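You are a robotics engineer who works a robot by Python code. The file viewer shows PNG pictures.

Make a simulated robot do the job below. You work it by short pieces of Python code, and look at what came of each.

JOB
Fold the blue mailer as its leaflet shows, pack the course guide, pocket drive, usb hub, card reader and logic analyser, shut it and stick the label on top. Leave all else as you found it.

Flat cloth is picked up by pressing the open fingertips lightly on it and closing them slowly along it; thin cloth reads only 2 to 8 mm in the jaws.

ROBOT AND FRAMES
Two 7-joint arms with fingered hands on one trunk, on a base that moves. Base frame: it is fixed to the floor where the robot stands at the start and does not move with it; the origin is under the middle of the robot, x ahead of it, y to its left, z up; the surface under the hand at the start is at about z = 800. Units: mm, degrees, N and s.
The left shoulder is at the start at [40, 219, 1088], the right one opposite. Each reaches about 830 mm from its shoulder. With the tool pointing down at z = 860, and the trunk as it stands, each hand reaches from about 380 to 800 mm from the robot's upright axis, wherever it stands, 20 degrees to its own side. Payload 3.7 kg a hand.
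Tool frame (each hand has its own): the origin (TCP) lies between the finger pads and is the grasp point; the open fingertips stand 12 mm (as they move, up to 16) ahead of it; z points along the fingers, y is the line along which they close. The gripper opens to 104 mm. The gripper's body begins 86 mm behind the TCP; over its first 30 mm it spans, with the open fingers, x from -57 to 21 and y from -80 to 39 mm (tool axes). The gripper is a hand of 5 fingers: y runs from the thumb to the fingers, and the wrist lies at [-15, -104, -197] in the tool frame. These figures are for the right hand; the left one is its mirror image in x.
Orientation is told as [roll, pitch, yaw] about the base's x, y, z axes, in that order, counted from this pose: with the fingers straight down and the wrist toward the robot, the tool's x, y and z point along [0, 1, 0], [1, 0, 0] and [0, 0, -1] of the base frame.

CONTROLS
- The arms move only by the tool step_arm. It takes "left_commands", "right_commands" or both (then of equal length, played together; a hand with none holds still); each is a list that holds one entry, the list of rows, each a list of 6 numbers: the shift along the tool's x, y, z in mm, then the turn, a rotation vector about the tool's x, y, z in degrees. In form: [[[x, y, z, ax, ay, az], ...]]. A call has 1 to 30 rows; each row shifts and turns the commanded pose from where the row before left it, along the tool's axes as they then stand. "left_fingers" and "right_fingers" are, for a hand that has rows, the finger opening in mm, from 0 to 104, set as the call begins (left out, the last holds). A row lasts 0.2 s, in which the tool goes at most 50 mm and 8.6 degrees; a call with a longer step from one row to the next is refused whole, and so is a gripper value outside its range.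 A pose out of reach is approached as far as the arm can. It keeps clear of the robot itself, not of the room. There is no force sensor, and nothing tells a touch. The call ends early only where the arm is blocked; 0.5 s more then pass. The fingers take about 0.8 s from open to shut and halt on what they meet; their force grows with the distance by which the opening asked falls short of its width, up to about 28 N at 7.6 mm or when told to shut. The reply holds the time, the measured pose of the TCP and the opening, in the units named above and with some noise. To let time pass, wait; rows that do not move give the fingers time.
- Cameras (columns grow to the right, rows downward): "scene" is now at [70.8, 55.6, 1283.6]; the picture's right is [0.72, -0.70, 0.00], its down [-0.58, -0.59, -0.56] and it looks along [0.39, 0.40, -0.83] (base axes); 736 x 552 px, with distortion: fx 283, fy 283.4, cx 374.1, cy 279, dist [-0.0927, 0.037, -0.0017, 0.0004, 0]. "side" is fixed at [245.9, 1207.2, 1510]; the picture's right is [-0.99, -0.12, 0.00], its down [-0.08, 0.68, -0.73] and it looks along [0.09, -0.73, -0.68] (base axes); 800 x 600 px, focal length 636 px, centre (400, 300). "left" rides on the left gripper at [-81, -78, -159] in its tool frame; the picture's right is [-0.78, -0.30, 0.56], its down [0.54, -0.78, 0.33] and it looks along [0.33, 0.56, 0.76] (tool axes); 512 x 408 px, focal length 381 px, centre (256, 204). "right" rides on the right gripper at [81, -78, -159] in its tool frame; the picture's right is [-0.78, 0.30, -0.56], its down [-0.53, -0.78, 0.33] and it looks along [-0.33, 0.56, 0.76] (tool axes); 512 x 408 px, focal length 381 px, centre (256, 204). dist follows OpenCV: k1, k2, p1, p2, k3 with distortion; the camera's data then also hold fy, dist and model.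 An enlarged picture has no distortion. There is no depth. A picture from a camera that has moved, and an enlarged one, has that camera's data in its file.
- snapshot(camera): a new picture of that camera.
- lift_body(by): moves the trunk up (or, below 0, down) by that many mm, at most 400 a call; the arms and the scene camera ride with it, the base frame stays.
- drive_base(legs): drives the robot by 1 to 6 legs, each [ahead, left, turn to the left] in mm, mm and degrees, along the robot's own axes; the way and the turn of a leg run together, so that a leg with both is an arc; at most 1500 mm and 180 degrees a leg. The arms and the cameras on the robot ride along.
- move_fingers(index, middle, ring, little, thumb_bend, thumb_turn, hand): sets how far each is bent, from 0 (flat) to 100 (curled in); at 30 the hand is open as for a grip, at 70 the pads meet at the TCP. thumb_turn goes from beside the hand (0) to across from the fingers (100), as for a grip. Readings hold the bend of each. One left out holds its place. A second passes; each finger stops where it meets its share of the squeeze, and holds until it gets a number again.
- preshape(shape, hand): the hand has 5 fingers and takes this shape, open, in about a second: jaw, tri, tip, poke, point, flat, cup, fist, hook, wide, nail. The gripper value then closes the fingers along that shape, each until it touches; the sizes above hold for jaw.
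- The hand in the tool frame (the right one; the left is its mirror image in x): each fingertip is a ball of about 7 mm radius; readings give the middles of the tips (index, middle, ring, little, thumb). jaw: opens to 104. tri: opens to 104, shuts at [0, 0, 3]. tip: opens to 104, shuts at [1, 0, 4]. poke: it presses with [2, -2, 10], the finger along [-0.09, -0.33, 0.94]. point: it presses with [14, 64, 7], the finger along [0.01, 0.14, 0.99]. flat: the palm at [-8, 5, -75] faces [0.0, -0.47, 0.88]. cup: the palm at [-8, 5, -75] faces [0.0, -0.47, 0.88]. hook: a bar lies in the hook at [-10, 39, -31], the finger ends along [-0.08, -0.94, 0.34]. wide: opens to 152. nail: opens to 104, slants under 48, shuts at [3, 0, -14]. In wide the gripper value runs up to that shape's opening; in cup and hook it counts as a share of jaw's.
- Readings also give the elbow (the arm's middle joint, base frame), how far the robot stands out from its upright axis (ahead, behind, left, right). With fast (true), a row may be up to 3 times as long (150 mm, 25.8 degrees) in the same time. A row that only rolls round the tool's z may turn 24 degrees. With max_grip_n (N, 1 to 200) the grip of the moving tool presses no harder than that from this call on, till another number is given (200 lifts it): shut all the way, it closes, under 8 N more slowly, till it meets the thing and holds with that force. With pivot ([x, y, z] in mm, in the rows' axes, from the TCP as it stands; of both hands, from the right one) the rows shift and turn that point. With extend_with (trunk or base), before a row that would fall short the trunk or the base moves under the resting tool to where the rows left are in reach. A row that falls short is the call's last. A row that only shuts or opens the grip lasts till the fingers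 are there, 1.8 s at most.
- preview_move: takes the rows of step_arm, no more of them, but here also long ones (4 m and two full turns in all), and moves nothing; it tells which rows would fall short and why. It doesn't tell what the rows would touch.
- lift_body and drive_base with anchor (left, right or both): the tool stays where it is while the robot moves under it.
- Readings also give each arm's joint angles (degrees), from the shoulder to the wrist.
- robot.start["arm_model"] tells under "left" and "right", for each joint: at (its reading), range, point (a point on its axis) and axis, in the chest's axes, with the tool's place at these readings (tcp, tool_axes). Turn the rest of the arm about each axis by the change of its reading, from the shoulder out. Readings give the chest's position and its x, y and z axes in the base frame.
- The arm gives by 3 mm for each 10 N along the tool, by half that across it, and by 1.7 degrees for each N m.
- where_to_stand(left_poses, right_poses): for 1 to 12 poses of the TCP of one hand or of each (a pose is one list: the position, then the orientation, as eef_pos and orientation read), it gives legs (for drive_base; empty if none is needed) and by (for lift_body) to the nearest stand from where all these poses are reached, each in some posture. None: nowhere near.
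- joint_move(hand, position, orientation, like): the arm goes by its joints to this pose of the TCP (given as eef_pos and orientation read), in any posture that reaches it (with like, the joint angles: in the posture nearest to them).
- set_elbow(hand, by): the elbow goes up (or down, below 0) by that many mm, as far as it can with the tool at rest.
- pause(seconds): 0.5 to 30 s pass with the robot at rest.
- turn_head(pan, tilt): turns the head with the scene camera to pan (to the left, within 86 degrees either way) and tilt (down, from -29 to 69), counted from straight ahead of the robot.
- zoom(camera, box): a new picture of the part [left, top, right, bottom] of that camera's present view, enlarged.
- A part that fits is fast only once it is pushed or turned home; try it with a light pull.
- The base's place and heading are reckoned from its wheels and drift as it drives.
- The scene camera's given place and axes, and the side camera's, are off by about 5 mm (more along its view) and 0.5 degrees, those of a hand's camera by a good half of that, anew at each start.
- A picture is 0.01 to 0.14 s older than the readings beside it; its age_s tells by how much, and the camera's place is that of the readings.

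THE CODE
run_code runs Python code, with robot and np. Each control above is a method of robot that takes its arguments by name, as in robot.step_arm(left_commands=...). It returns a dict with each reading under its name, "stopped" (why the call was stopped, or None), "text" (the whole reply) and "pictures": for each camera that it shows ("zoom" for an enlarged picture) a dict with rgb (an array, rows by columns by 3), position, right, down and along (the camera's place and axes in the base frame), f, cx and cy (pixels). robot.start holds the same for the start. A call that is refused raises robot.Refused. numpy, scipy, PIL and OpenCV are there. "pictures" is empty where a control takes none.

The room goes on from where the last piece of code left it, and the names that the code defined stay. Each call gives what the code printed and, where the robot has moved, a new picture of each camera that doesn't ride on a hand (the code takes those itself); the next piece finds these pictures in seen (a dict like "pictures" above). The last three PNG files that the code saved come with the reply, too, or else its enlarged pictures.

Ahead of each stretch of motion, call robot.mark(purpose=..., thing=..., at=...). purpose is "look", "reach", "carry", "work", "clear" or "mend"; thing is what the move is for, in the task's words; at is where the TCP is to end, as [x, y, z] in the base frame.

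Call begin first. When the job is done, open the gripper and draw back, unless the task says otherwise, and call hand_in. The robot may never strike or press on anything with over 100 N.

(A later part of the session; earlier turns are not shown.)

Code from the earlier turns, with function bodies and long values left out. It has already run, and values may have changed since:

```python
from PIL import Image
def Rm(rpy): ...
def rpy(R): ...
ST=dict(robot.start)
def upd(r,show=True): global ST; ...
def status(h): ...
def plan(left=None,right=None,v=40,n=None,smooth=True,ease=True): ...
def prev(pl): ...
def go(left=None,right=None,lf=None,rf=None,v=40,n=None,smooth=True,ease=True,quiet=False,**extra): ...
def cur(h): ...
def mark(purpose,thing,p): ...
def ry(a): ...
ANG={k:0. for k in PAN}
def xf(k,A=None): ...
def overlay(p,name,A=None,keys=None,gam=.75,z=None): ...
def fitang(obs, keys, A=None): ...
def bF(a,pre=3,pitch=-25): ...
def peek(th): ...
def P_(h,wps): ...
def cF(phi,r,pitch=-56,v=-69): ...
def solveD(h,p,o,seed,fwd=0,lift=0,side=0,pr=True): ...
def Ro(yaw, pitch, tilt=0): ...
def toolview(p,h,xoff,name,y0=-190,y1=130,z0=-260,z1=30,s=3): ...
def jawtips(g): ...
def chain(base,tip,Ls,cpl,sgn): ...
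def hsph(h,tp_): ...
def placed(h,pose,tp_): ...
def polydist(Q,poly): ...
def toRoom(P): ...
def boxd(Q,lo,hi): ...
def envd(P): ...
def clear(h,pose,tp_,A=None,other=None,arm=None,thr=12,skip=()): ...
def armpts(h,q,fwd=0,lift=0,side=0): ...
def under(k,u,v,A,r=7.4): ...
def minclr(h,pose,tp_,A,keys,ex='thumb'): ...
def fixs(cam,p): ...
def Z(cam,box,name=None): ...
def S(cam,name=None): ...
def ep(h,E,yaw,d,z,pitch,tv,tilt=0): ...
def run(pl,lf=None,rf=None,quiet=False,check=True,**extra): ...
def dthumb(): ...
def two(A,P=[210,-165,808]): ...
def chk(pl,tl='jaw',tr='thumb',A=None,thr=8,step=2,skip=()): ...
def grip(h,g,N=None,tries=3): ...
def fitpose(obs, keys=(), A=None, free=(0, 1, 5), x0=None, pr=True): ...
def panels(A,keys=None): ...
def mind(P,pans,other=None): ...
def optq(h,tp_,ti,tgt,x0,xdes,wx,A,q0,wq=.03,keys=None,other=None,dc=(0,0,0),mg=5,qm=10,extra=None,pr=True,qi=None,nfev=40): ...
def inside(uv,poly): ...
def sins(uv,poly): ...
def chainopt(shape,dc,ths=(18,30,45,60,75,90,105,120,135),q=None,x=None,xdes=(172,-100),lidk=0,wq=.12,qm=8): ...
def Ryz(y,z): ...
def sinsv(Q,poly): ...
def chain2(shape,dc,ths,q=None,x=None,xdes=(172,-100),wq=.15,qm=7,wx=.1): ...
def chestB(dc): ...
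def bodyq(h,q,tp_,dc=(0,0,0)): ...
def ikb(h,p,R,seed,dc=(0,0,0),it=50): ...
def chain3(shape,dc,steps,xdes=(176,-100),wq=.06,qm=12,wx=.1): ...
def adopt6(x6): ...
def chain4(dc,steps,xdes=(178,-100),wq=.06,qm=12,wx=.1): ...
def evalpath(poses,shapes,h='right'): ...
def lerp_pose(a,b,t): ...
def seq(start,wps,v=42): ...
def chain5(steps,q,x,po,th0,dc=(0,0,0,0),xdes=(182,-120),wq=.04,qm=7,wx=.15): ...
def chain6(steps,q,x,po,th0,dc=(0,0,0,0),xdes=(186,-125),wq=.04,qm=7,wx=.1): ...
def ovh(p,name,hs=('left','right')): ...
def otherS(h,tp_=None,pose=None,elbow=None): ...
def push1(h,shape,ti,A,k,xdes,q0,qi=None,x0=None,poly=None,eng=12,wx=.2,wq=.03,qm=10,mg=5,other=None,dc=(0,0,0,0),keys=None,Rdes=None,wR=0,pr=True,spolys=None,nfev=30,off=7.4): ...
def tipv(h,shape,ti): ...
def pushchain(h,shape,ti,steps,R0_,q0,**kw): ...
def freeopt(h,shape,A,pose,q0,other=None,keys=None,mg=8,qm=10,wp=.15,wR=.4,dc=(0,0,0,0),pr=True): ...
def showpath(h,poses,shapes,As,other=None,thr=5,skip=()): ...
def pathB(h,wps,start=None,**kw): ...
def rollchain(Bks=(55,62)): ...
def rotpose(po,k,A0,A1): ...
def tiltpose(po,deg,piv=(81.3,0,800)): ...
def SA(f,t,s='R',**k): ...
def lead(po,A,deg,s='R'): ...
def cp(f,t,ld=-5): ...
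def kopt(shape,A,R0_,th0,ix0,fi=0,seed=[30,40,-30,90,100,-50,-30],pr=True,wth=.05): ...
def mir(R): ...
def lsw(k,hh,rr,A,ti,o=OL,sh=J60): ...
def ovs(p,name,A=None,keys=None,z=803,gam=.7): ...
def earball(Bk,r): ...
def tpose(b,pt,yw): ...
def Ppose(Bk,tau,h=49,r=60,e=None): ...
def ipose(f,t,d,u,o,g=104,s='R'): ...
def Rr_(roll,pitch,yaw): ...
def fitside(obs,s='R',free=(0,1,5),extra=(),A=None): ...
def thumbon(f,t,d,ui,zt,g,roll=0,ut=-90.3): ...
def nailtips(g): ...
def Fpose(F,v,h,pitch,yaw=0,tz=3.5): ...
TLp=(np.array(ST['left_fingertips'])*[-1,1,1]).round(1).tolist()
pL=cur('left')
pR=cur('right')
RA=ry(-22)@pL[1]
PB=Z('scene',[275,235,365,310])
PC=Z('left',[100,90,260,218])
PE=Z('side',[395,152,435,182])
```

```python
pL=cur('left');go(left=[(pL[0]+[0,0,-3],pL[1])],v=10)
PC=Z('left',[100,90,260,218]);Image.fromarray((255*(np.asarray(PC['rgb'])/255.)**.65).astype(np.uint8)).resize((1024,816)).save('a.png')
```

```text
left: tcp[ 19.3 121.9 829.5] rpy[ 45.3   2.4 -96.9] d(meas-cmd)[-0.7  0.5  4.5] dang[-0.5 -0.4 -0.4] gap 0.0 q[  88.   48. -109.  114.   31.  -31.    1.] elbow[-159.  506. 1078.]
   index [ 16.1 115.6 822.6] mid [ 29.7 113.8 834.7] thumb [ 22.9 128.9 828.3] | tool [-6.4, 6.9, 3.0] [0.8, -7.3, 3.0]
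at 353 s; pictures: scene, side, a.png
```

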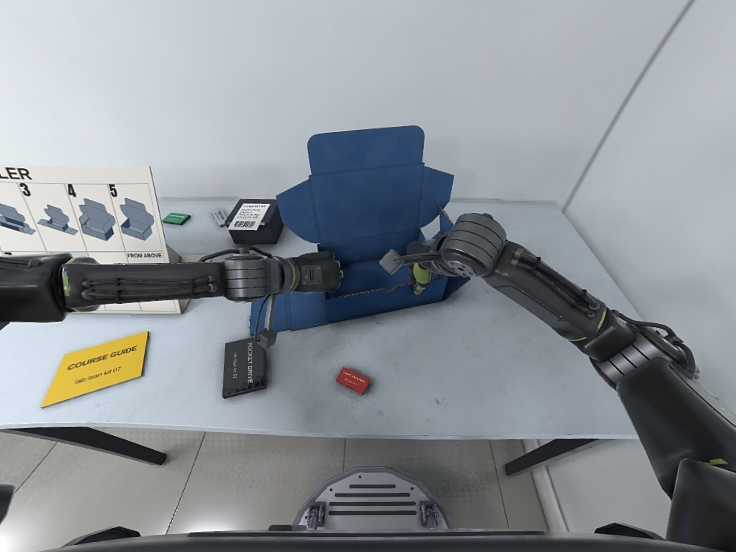

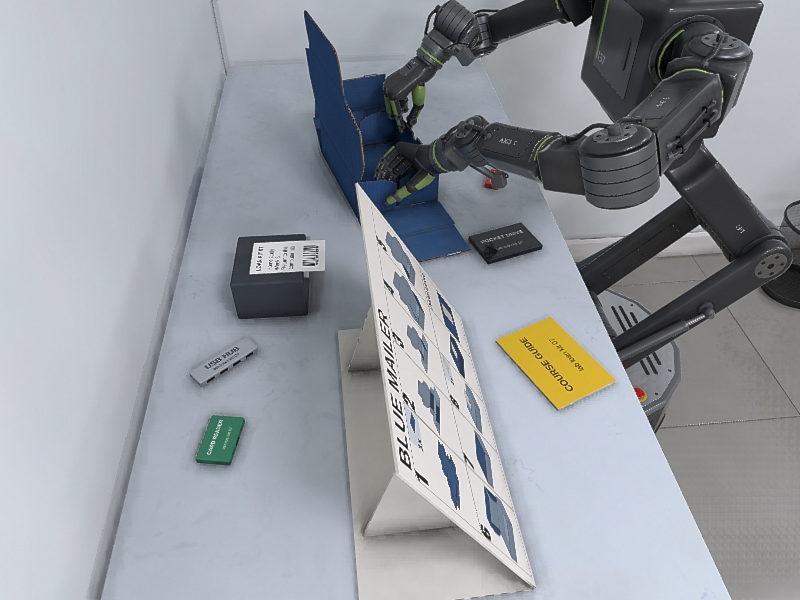

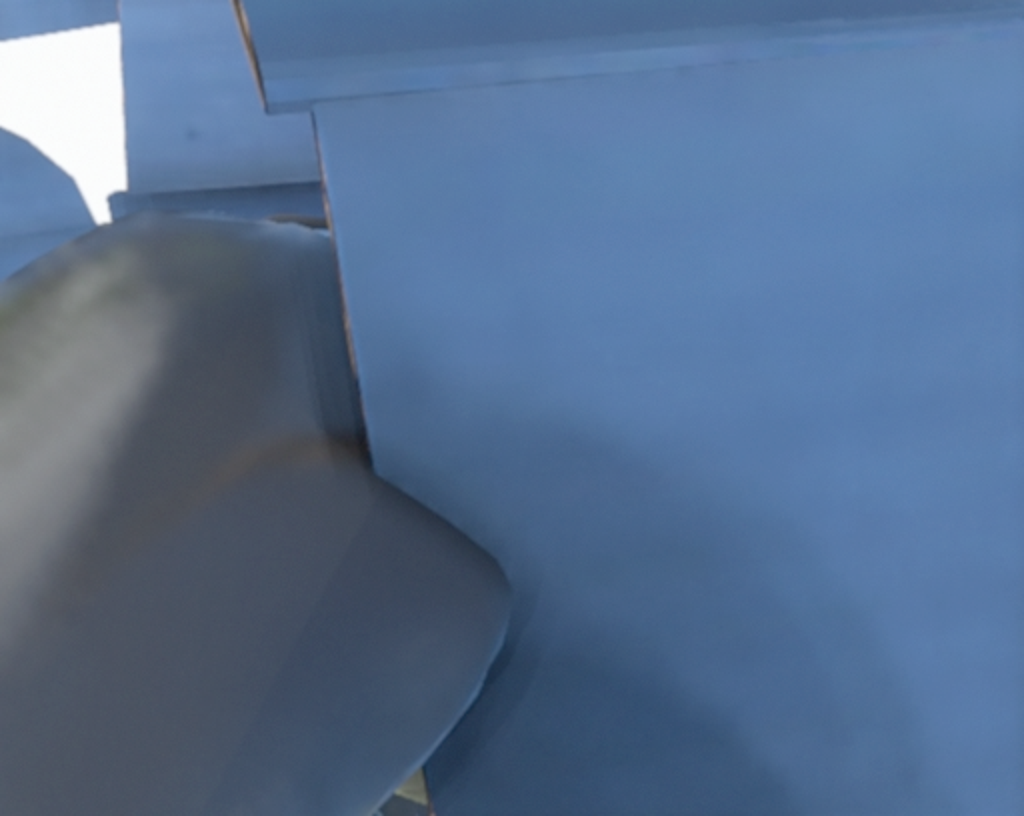

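```python
pL=cur('left');go(left=[(pL[0]+[0,0,-1],ry(-3.5)@pL[1])],v=10)
PC=Z('left',[100,90,260,218]);Image.fromarray((255*(np.asarray(PC['rgb'])/255.)**.65).astype(np.uint8)).resize((1024,816)).save('a.png')
PE=Z('side',[355,150,455,225]);overlay(PE,'b.png',ANG,['F','eFL','eBL'],z=801.5,gam=.6)
```

```text
left: tcp[ 19.6 121.7 829.4] rpy[ 48.    2.6 -96.6] d(meas-cmd)[-0.4  0.3  5.4] dang[-0.6  0.4 -0.2] gap 0.5 q[  86.   48. -107.  115.   26.  -33.    3.] elbow[-162.  507. 1068.]
   index [ 17.6 116.9 822.3] mid [ 29.8 113.6 835.1] thumb [ 22.8 129.1 827.5] | tool [-6.1, 5.4, 3.5] [-0.2, -7.6, 3.2]
at 354 s; pictures: scene, side, a.png, b.png
```

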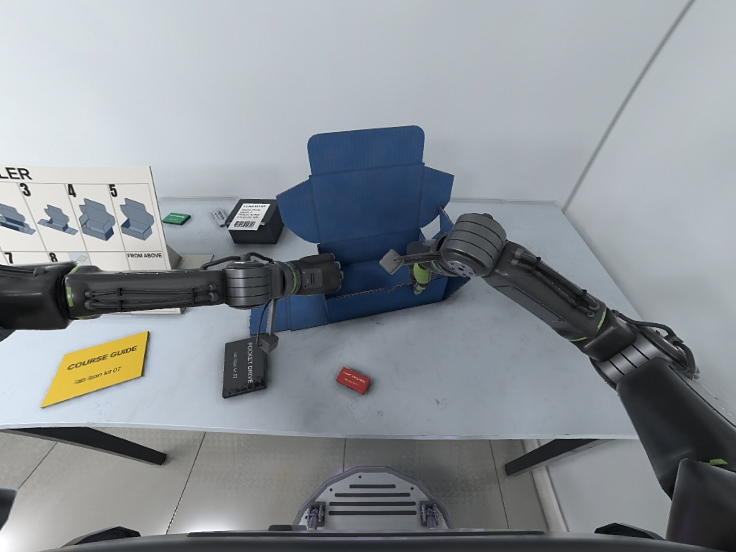

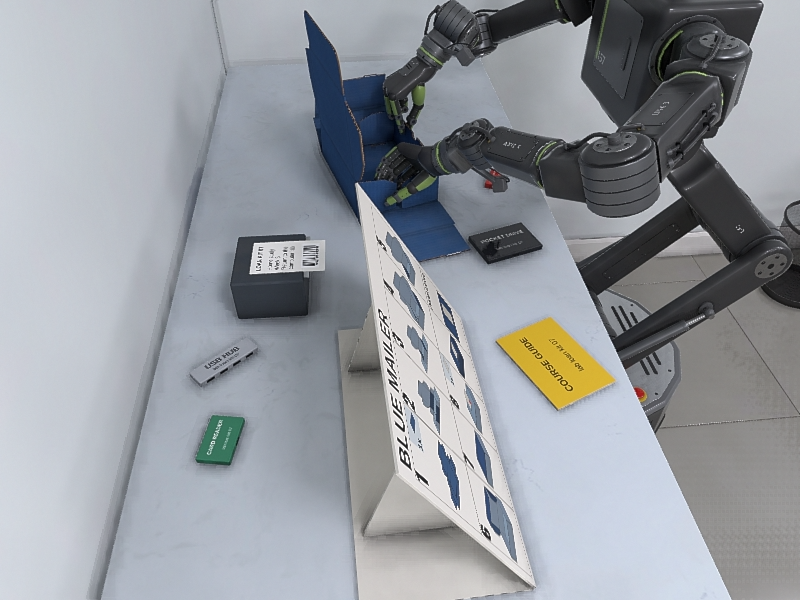

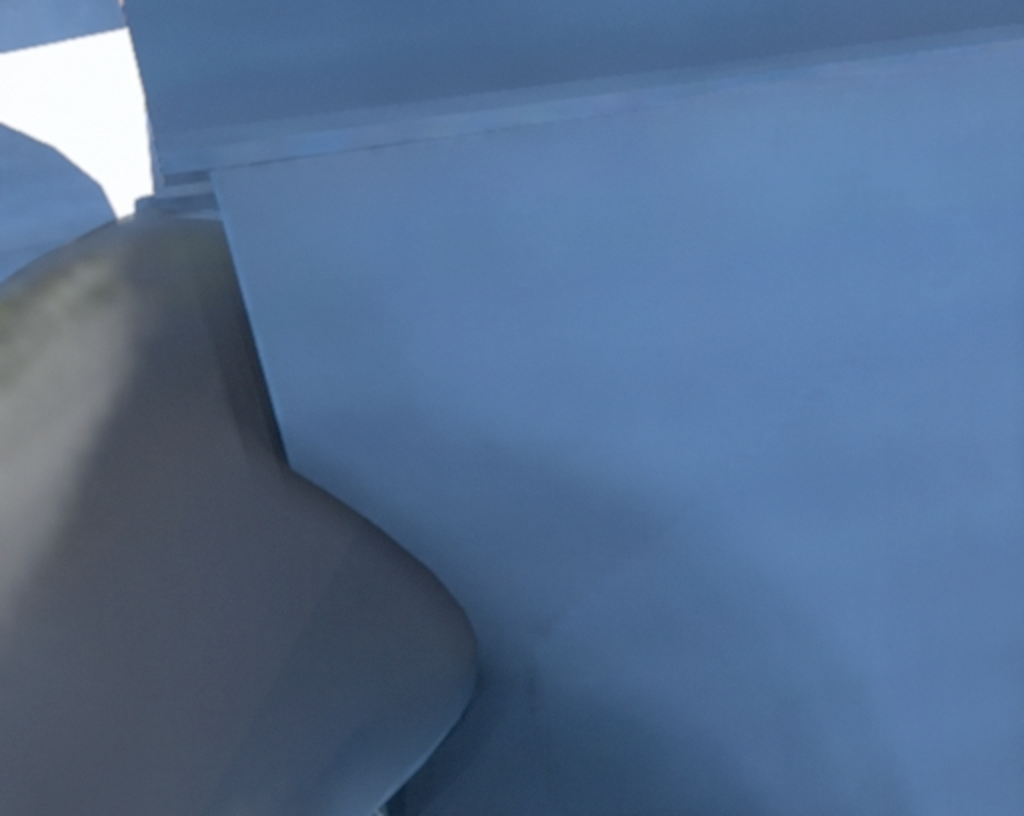

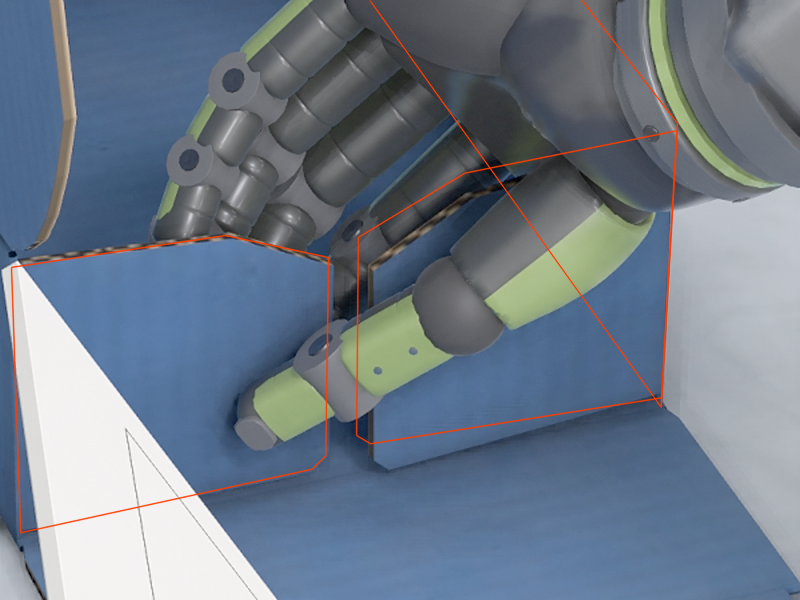

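```python
grip('left',0,N=200)
pR=cur('right')
mark('clear','front wall of the mailer',pR[0]+[-2,-8,45])
go(right=[(pR[0]+[-1,-1,12],pR[1]),(pR[0]+[-2,-10,48],Rm([0,-3,8]))],rf=60,v=16);status('left')
PA=Z('side',[310,55,490,190]);ovs(PA,'a.png',ANG,['floor','oR','sR','iR','eBR','eFR','Bk','F'],z=801.5)
PB=Z('scene',[300,210,500,360]);ovs(PB,'b.png',ANG,['floor','oR','sR','iR','eBR','eFR','Bk','F'],z=801.5)
PC=S('right');ovs(PC,'c.png',ANG,['floor','oR','sR','iR','eBR','eFR','Bk','F'],z=801.5)
```

```text
left gap 0.0 t 354.4 [[-8.3, 6.3, 2.8], [11.1, 4.4, 2.7], [27.1, 3.3, -0.3], [41.7, 4.8, -13.2], [-2.0, -7.9, 3.1]]
right: tcp[-78.7 -68.4 908.7] rpy[ 0.1 -3.3  7.8] d(meas-cmd)[ 1.4 -1.4 -0.8] dang[ 0.1 -0.3 -0.2] gap 60.9 q[ 57.  36. -48. 120.  46. -92.  42.] elbow[-344. -305.  957.]
   index [-41.9 -64.5 907.2] mid [-84.3 -78.4 955.5] thumb [-116.3  -74.3  903.3] | tool [-1.1, 36.8, 3.6] [-0.7, -38.3, 3.2]
left: tcp[ 18.8 122.  829.3] rpy[ 48.    2.8 -96.6] d(meas-cmd)[-1.2  0.6  5.3] dang[-0.4  0.4 -0.2] gap 0.0 q[  86.   48. -107.  115.   26.  -33.    3.] elbow[-163.  507. 1071.]
   index [ 15.1 115.6 821.2] mid [ 27.7 115.1 836. ] thumb [ 21.4 127.7 826.5] | tool [-7.7, 7.1, 3.0] [-1.0, -5.9, 3.5]
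at 356 s; pictures: scene, side, a.png, b.png, c.png
```

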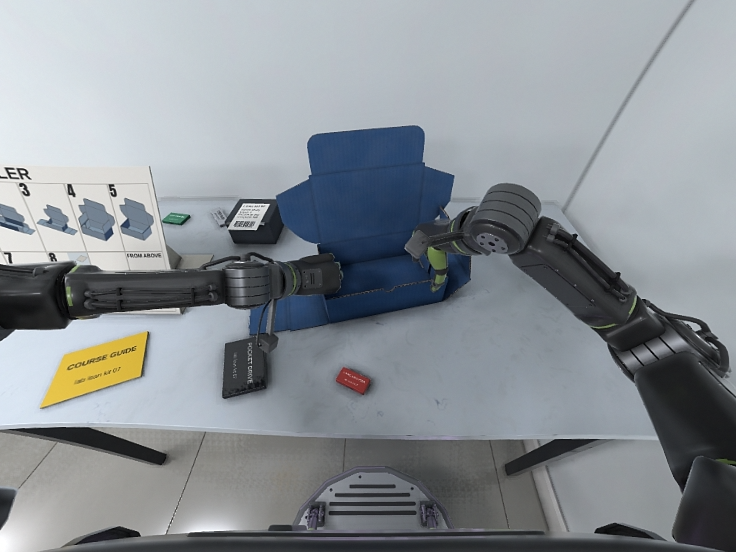

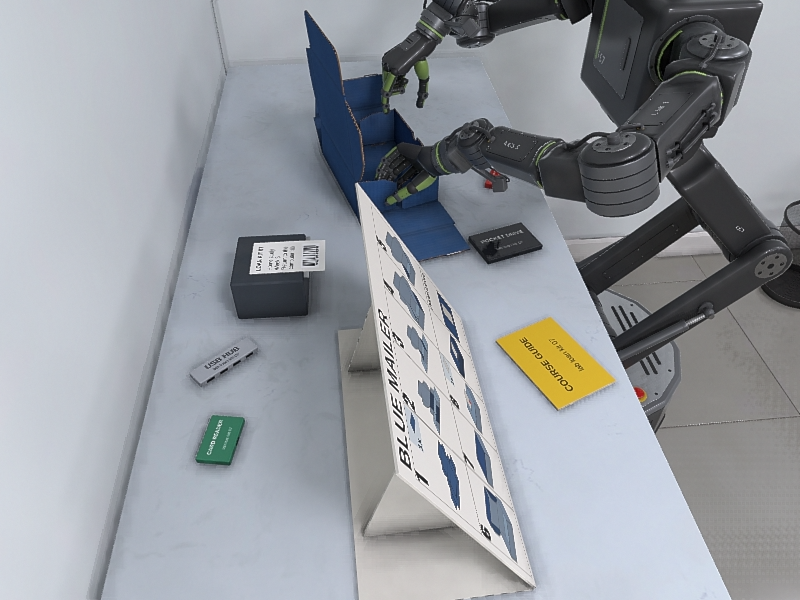

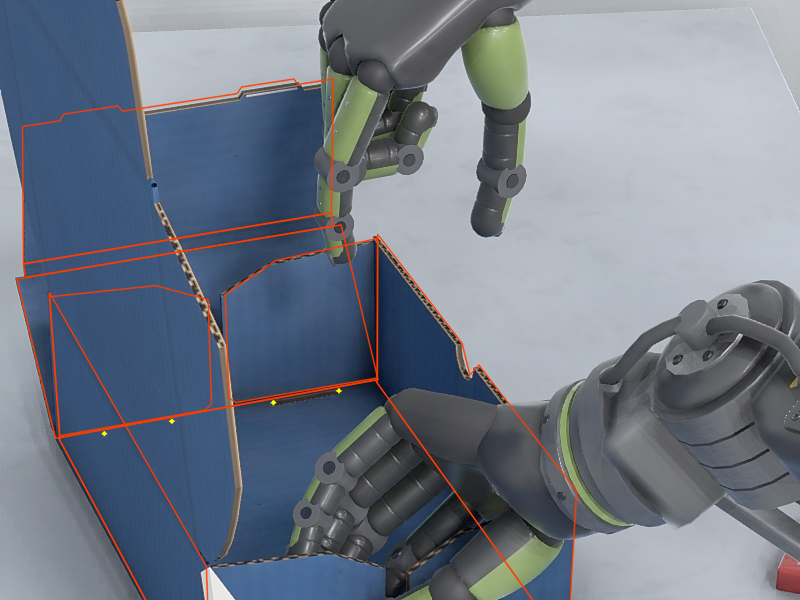

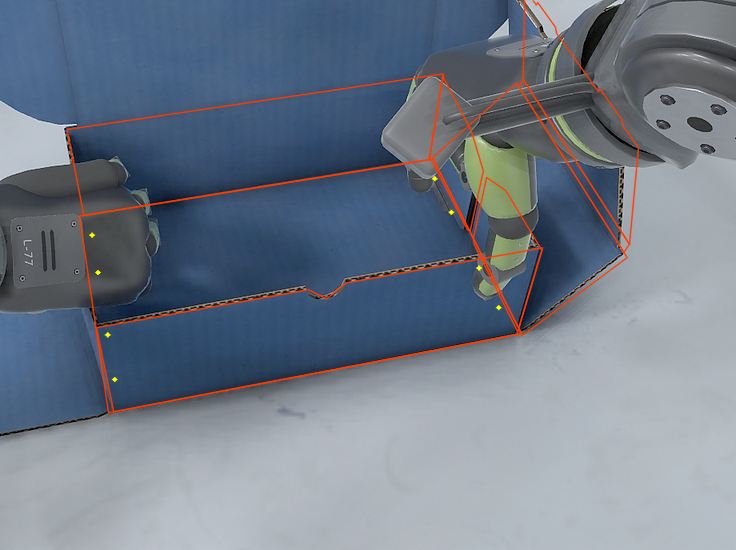

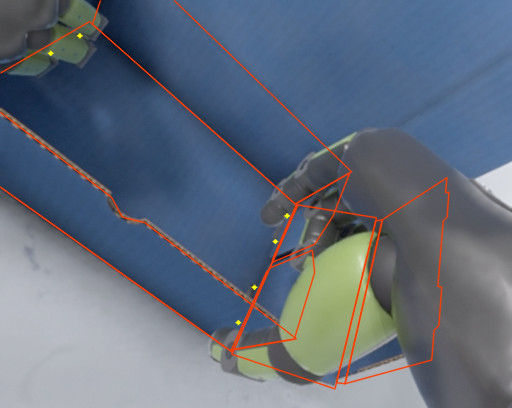

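```python
ANG.update(F=90,Bk=91,eFL=86,oR=47.5,sR=28.5,iR=28.5,eBR=88,eFR=89)
mark('reach','right side wall of the mailer',[-10,-205,900])
r=upd(robot.move_fingers(hand='right',index=30,middle=30,ring=30,little=30,thumb_bend=68,thumb_turn=100))
print(ST['right_fingertips'],ST['right_bend'])
TF=[[6,59,3],[-11,59.5,4],[-28,60,0],[-43,57,-19],[0,-10,3]]
def fpose(f,t,d,pitch,u=-2,yaw=90,T=None,s='R'):
    T=T or TF;R=Rm([0,pitch,yaw]);b=under('i'+s,u,-(211.5+d) if s=='R' else 211.5+d,SA(f,t,s));return (b-R@tipv('right' if s=='R' else 'left',T,1),R)
steps=[(45,48,62,-28),(56,66,60,-26),(68,77,57,-22),(80,86,54,-18),(88,98,51,-15),(90,115,52,-10),(90,128,58,-4),(90,138,67,0)]
q=np.array(ST['right_joint angles'])
for f,t,d,pt in steps:
    w=fpose(f,t,d,pt);q,e,mg,PP=ikb('right',w[0],w[1],q,it=80)
    print(f,t,np.round(w[0],1),'th',np.round(w[0]+w[1]@tipv('right',TF,4),1),np.round(q),round(mg),'elb',np.round(PP[3]),clear('right',w,TF,SA(f,t) if f>45 else ANG,arm=(PP[3],PP[5]),thr=6))
```

```text
[[5.3, 54.4, 4.2], [-10.5, 12.0, -19.6], [-26.7, 4.2, -27.8], [-39.0, 1.4, -38.9], [-0.2, -10.7, 2.9]] [33.0, 75.0, 79.0, 81.0, 69.0, 100.0]
45 48 [ -13.  -244.4  901.1] th [ -13.  -251.8  893.7] [  83.   22.  -40.    5.  102. -114. -108.] 1 elb [-262. -258. 1067.] {}
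56 66 [ -13.  -201.5  906.2] th [ -13.  -209.2  899.1] [  80.   20.  -41.   14.  105. -111. -101.] 4 elb [-261. -251. 1050.] {'iR:middletip': 1, 'iR:indextip': 2, 'iR:ringtip': 4}
68 77 [ -13.  -169.1  901.9] th [ -13.  -177.3  895.4] [  74.   26.  -50.   38.  115. -102.  -89.] 13 elb [-283. -276. 1021.] {'iR:middletip': 1, 'iR:indextip': 2, 'iR:ringtip': 4}
80 86 [ -13.  -144.2  891.4] th [ -13.  -152.8  885.4] [ 72.  27. -53.  47. 114. -96. -84.] 19 elb [-288. -279. 1013.] {'iR:middletip': 1, 'iR:indextip': 2, 'sR:thumbtip': 5, 'iR:ringtip': 5, 'oR:thumbtip': 6}
88 98 [ -13.  -131.3  876.4] th [ -13.  -140.2  870.9] [ 71.  27. -55.  50. 112. -93. -82.] 22 elb [-290. -279. 1008.] {'iR:middletip': 1, 'iR:indextip': 1, 'oR:thumbtip': 2, 'iR:ringtip': 5}
90 115 [ -13.  -129.4  863.2] th [ -13.  -138.7  858.5] [ 72.  28. -59.  53. 110. -91. -80.] 24 elb [-290. -280. 1010.] {'iR:middletip': 1, 'iR:indextip': 1, 'oR:thumbtip': 3, 'iR:ringtip': 4, 'eFR:thumbtip': 5}
90 128 [ -13.  -129.1  854. ] th [ -13.  -138.9  850.3] [ 74.  28. -64.  56. 108. -88. -78.] 27 elb [-288. -281. 1017.] {'iR:indextip': 1, 'iR:middletip': 1, 'oR:thumbtip': 3, 'iR:ringtip': 4, 'eFR:thumbtip': 5, 'iR:index': 5}
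90 138 [ -13.  -128.5  842.5] th [ -13.  -138.5  839.5] [ 74.  28. -67.  58. 106. -87. -76.] 28 elb [-287. -280. 1018.] {'iR:indextip': 1, 'iR:middletip': 1, 'oR:thumbtip': 3, 'iR:ringtip': 4, 'eFR:thumbtip': 5, 'iR:index': 5}
at 357 s; pictures: scene, side
```

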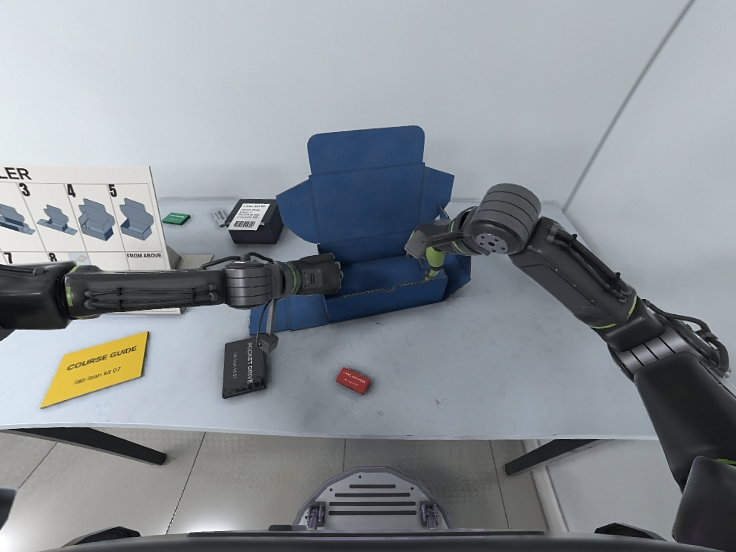

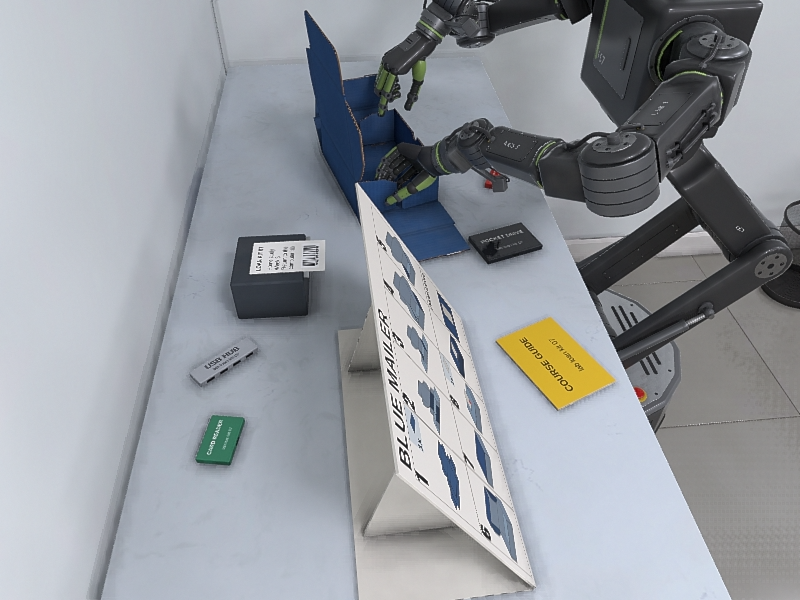

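```python
def fpose(f,t,d,pitch,yaw=90,tilt=0,u=-22,T=None,s='R'):
    T=T or TF;h='right' if s=='R' else 'left';R=Ro(yaw,pitch,tilt);A=SA(f,t,s);b=under('i'+s,u,-(211.5+d) if s=='R' else 211.5+d,A)
    R_,t_=xf('i'+s,A);nrm=R_[:,2];tv=[tipv(h,T,i) for i in range(3)];k=int(np.argmax([(R@x)@nrm for x in tv]));return (b-R@tv[k]-(R@(tv[0]-tv[k]))*[1,0,0],R)
steps=[(44,48,62,-26,52,10),(56,66,60,-24,62,10),(68,77,57,-21,72,9),(80,86,54,-18,82,8),(88,98,51,-15,88,7),(90,115,52,-10,90,6),(90,128,58,-4,90,6),(90,138,67,0,90,6)]
q=np.array(ST['right_joint angles']);wf=[]
for f,t,d,pt,yw,tl in steps:
    w=fpose(f,t,d,pt,yw,tl);wf.append(w);q,e,mg,PP=ikb('right',w[0],w[1],q,it=80)
    print(f,t,np.round(w[0],1),'th',np.round(w[0]+w[1]@tipv('right',TF,4),1),np.round(q),round(mg),'elb',np.round(PP[3]),clear('right',w,TF,SA(f,t) if f>45 else ANG,arm=(PP[3],PP[5]),thr=6))
wa=[([-75,-110,955],Ro(18,-8,3)),([-62,-200,968],Ro(38,-18,7)),([-54,-243,935],Ro(49,-25,10)),wf[0]]
pb=pathB('right',wa,v=12);showpath('right',pb,TF,ANG,other=otherS('left'),thr=8)
r=prev(plan(right=wa,v=40));r=prev(P_('right',pathB('right',wa+wf[1:],v=45)))
```

```text
44 48 [ -46.3 -238.7  896.5] th [ -49.7 -244.7  888.7] [ 34.  44. -11.  84. 104. -71. -64.] 44 elb [-438. -333.  911.] {}
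56 66 [ -38.6 -197.7  904.2] th [ -41.1 -204.7  896.8] [ 43.  42. -20.  82. 104. -76. -66.] 39 elb [-404. -328.  925.] {'iR:indextip': 1}
68 77 [ -30.6 -167.7  900.6] th [ -32.2 -175.6  893.9] [ 53.  40. -32.  76. 107. -80. -70.] 35 elb [-370. -324.  950.] {'iR:indextip': 1, 'iR:middletip': 5}
80 86 [ -21.8 -143.7  890.5] th [ -22.2 -152.2  884.4] [ 61.  36. -43.  68. 109. -84. -76.] 31 elb [-336. -311.  974.] {'iR:indextip': 1, 'iR:middletip': 3, 'sR:thumbtip': 4, 'oR:thumbtip': 5}
88 98 [ -16.5 -130.8  876.1] th [ -16.2 -139.7  870.6] [ 66.  32. -50.  63. 110. -87. -81.] 28 elb [-315. -299.  988.] {'iR:indextip': 1, 'oR:thumbtip': 2, 'iR:middletip': 2}
90 115 [ -15.3 -128.8  863. ] th [ -14.8 -138.1  858.3] [ 69.  32. -56.  62. 108. -86. -81.] 29 elb [-308. -295.  998.] {'iR:indextip': 1, 'iR:middletip': 2, 'oR:thumbtip': 3, 'eFR:thumbtip': 5, 'iR:index': 6}
90 128 [ -15.9 -128.5  853.7] th [ -15.5 -138.3  850. ] [ 70.  32. -61.  65. 105. -84. -78.] 31 elb [-307. -298. 1005.] {'iR:indextip': 1, 'iR:middletip': 2, 'oR:thumbtip': 3, 'eFR:thumbtip': 5, 'iR:index': 5}
90 138 [ -16.3 -128.   842.1] th [ -16.  -138.   839.1] [ 71.  32. -64.  67. 103. -82. -76.] 33 elb [-306. -298. 1008.] {'iR:indextip': 1, 'iR:middletip': 1, 'oR:thumbtip': 3, 'eFR:thumbtip': 4, 'iR:index': 4, 'iR:ringtip': 6}
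every row is in reach
right fingertips at the last pose, as now bent (base frame): [[494.0, -90.0, 922.0], [501.0, -142.0, 920.0], [514.0, -156.0, 926.0], [523.0, -166.0, 935.0], [493.0, -148.0, 888.0]]
every row is in reach
right fingertips at the last pose, as now bent (base frame): [[441.0, 19.0, 838.0], [473.0, -13.0, 863.0], [490.0, -13.0, 873.0], [501.0, -11.0, 886.0], [476.0, -37.0, 840.0]]
at 357 s; pictures: scene, side
```

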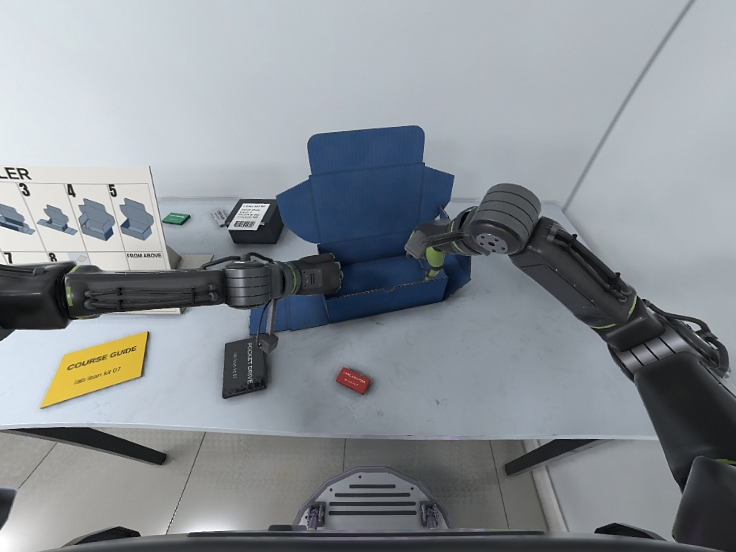

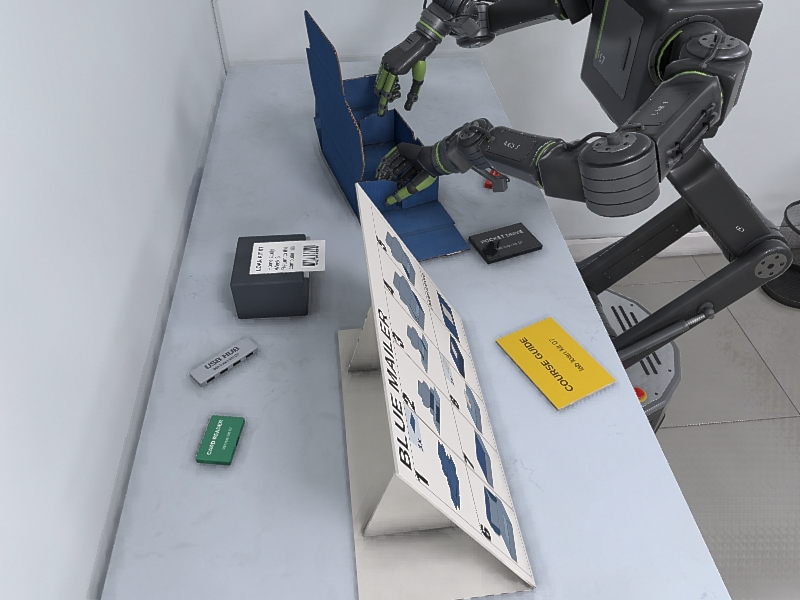

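```python
go(right=wa,v=38);print(ST['right_fingertips'],ST['right_bend']);status('left')
PA=Z('side',[310,55,450,160]);ovs(PA,'a.png',ANG,['floor','oR','sR','iR','eBR','eFR','Bk','F'],z=801.5)
PB=Z('scene',[380,195,510,325]);ovs(PB,'b.png',ANG,['floor','oR','sR','iR','eBR','eFR','Bk','F'],z=801.5)
```

```text
right: tcp[ -45.9 -238.9  895.5] rpy[ -9.2 -32.1  56.2] d(meas-cmd)[ 0.4 -0.2 -1. ] dang[ 0.2 -0.1 -0.3] gap 54.2 q[ 36.  50. -19.  84. 111. -64. -67.] elbow[-449. -347.  931.]
   index [ -22.3 -193.2  923.3] mid [  -7.6 -202.5  925.3] thumb [ -49.6 -245.5  887.4] | tool [6.3, 58.1, 2.6] [-0.2, -10.7, 2.9]
[[6.3, 58.1, 2.6], [-11.1, 59.5, 4.0], [-26.8, 60.4, 0.1], [-40.9, 48.1, -14.9], [-0.2, -10.7, 2.9]] [31.0, 30.0, 30.0, 41.0, 69.0, 100.0]
left: tcp[ 19.  121.5 827.5] rpy[ 47.7   2.9 -96.7] d(meas-cmd)[-1.   0.1  3.5] dang[-0.2  0.7 -0.3] gap 0.0 q[  86.   48. -107.  115.   26.  -33.    3.] elbow[-163.  507. 1071.]
   index [ 16.4 115.9 820.4] mid [ 27.9 114.6 834.2] thumb [ 20.6 127.4 825.7] | tool [-6.3, 6.2, 3.1] [-0.9, -5.9, 2.1]
at 361 s; pictures: scene, side, a.png, b.png
```

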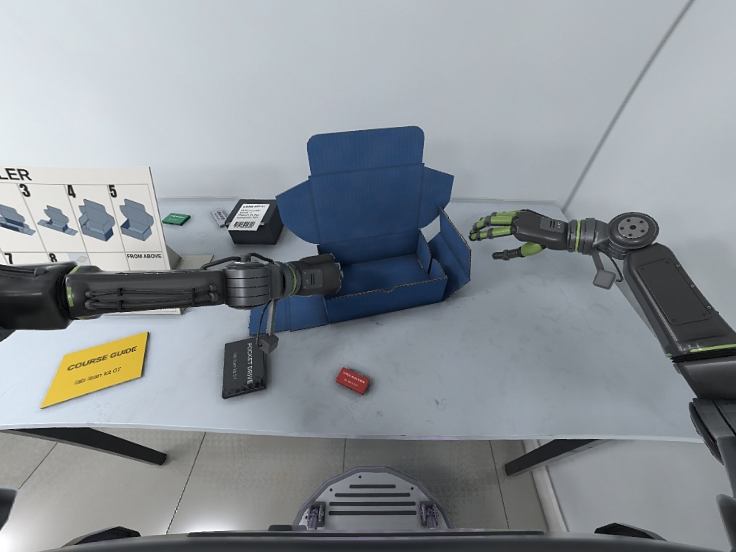

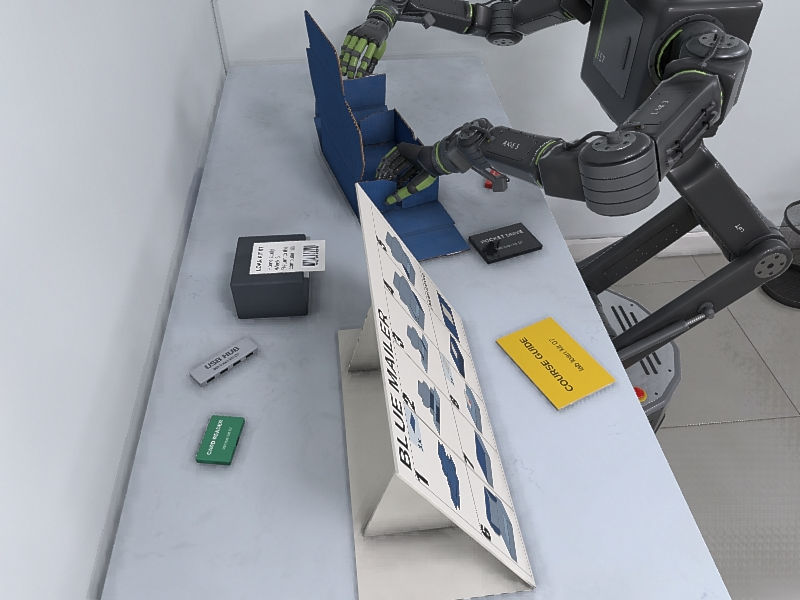

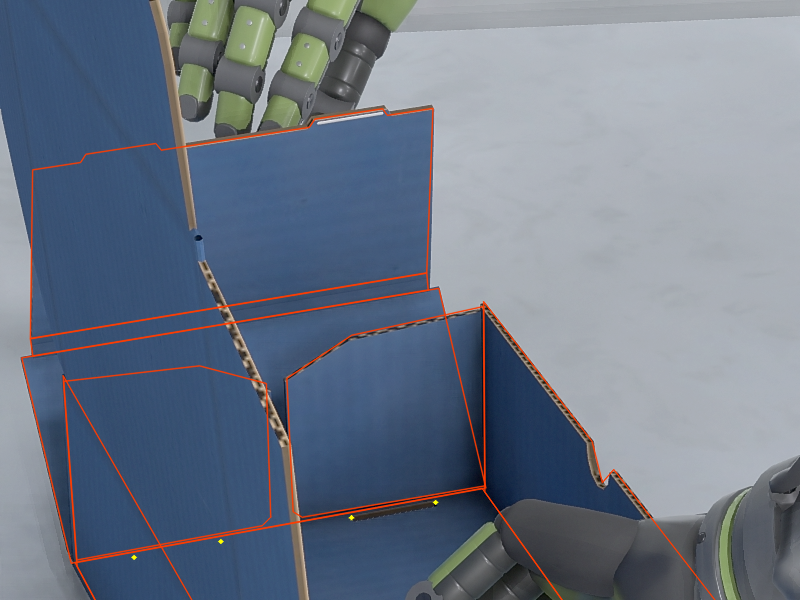

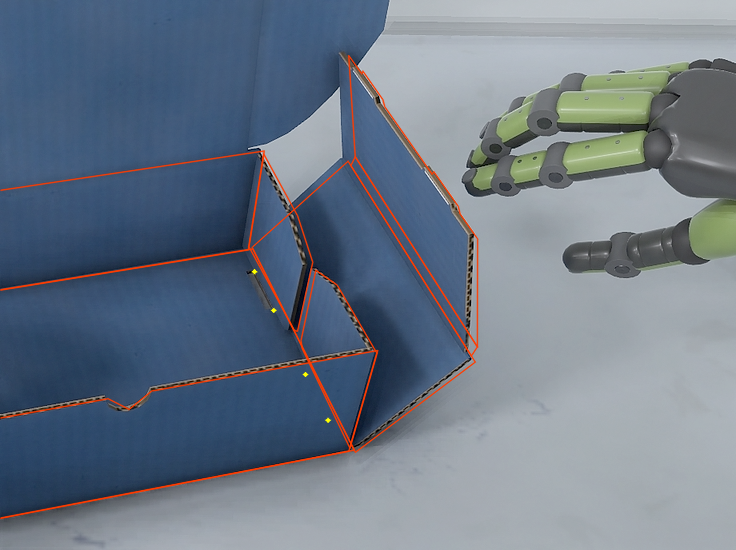

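```python
mark('work','right side wall of the mailer (roll the inner wall over the ears)',wf[4][0])
go(right=wf[1:5],v=20);print(ST['right_fingertips'],ST['right_bend']);status('left')
ANG.update(SA(88,98,eBR=90,eFR=90))
PA=Z('side',[310,55,450,160]);ovs(PA,'a.png',ANG,['floor','oR','sR','iR','eBR','eFR','Bk','F'],z=801.5)
PB=Z('scene',[380,205,500,320]);ovs(PB,'b.png',ANG,['floor','oR','sR','iR','eBR','eFR','Bk','F'],z=801.5)
PC=S('right');ovs(PC,'c.png',ANG,['floor','oR','sR','iR','Bk','F'],z=801.5)
```

```text
right: tcp[ -16.2 -134.8  884.5] rpy[ -7.7 -15.5  90. ] d(meas-cmd)[ 0.3 -4.   8.4] dang[ 0.4 -0.4 -0.1] gap 42.7 q[ 62.  29. -39.  62. 102. -92. -80.] elbow[-313. -283.  974.]
   index [-22.8 -77.8 895.8] mid [ -4.7 -76.8 898. ] thumb [ -18.3 -135.1  889.4] | tool [7.1, 58.0, 3.4] [1.4, 1.0, -5.0]
[[7.1, 58.0, 3.4], [-11.1, 59.5, 4.0], [-26.8, 60.4, 0.1], [-42.8, 54.0, -18.0], [1.4, 1.0, -5.0]] [31.0, 30.0, 30.0, 33.0, 84.0, 100.0]
left: tcp[ 18.  122.4 829.1] rpy[ 48.1   3.  -96.6] d(meas-cmd)[-2.   1.   5.1] dang[-0.2  0.2 -0.2] gap 0.0 q[  85.   48. -107.  115.   25.  -33.    3.] elbow[-163.  508. 1071.]
   index [ 16.4 116.  821.9] mid [ 27.7 116.8 836. ] thumb [ 19.6 128.2 827.3] | tool [-5.6, 6.9, 4.0] [-0.9, -5.9, 2.1]
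at 364 s; pictures: scene, side, a.png, b.png, c.png
```

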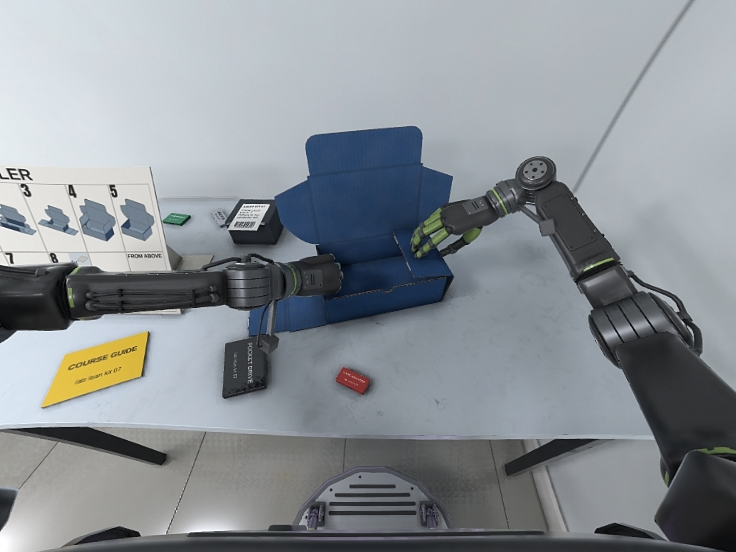

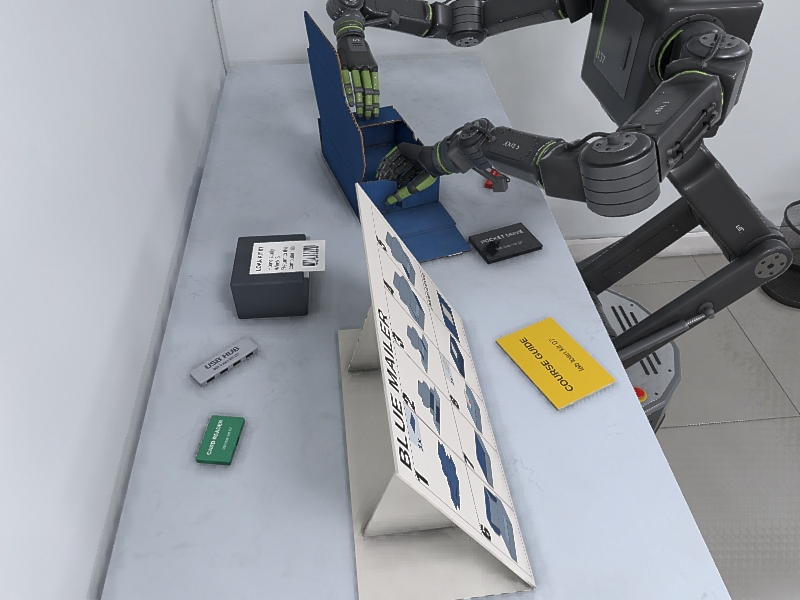

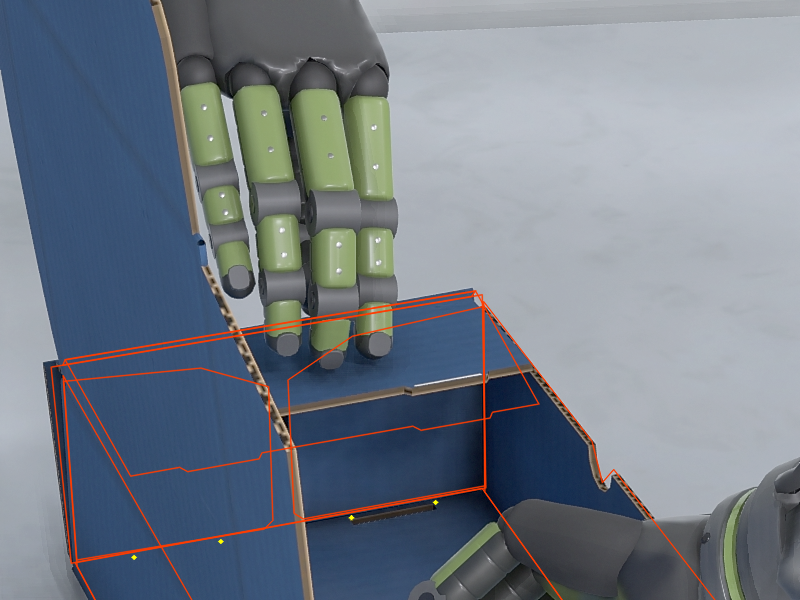

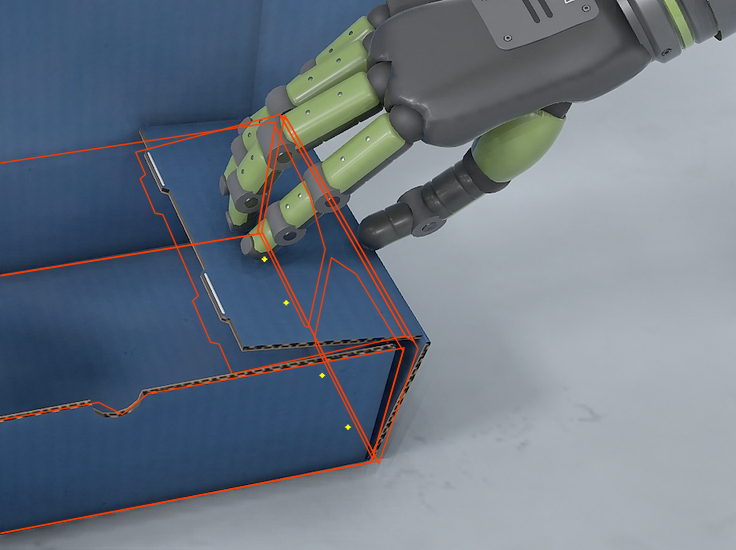

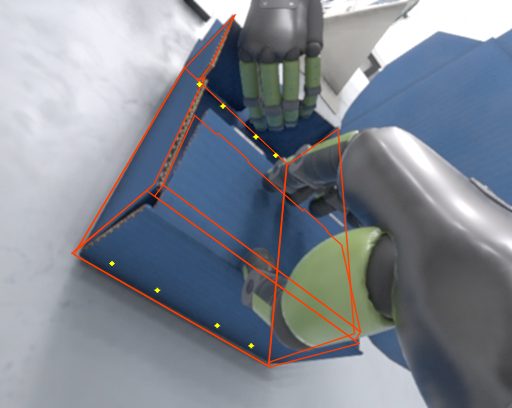

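```python
mark('mend','right side wall of the mailer (thumb caught on its top)',[-16,-135,892])
pR=cur('right');go(right=[(np.array([-16.3,-134.5,892.]),pR[1])],v=14)
r=upd(robot.move_fingers(hand='right',thumb_bend=56));status('right');print(ST['right_fingertips'],ST['right_bend'])
PA=Z('side',[310,55,450,160]);PB=Z('scene',[380,205,500,320])
ovs(PA,'a.png',SA(82,88),['floor','oR','sR','iR','eBR','eFR','Bk','F'],z=801.5)
ovs(PB,'b.png',SA(82,88),['floor','oR','sR','iR','eBR','eFR','Bk','F'],z=801.5)
```

```text
right: tcp[ -16.  -136.3  893.3] rpy[ -7.4 -15.1  89.6] d(meas-cmd)[ 0.3 -1.8  1.3] dang[-0.  -0.1 -0.4] gap 52.9 q[ 63.  30. -39.  63. 102. -93. -78.] elbow[-313. -287.  976.]
   index [-22.1 -79.1 904.3] mid [ -4.  -78.3 906.4] thumb [ -15.9 -144.3  888. ] | tool [7.1, 58.0, 3.4] [0.2, -9.1, 3.0]
right: tcp[ -16.  -136.4  893.3] rpy[ -7.4 -15.1  89.6] d(meas-cmd)[ 0.3 -1.9  1.3] dang[-0.  -0.1 -0.4] gap 70.3 q[ 63.  30. -39.  63. 102. -93. -78.] elbow[-313. -287.  976.]
   index [-22.2 -79.2 904.3] mid [ -4.  -78.4 906.4] thumb [ -15.8 -160.8  883.9] | tool [7.1, 58.0, 3.4] [-0.1, -26.0, 2.8]
[[7.1, 58.0, 3.4], [-11.1, 59.5, 4.0], [-26.8, 60.4, 0.1], [-42.9, 56.7, -18.1], [-0.1, -26.0, 2.8]] [31.0, 30.0, 30.0, 32.0, 57.0, 100.0]
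at 366 s; pictures: scene, side, a.png, b.png
```

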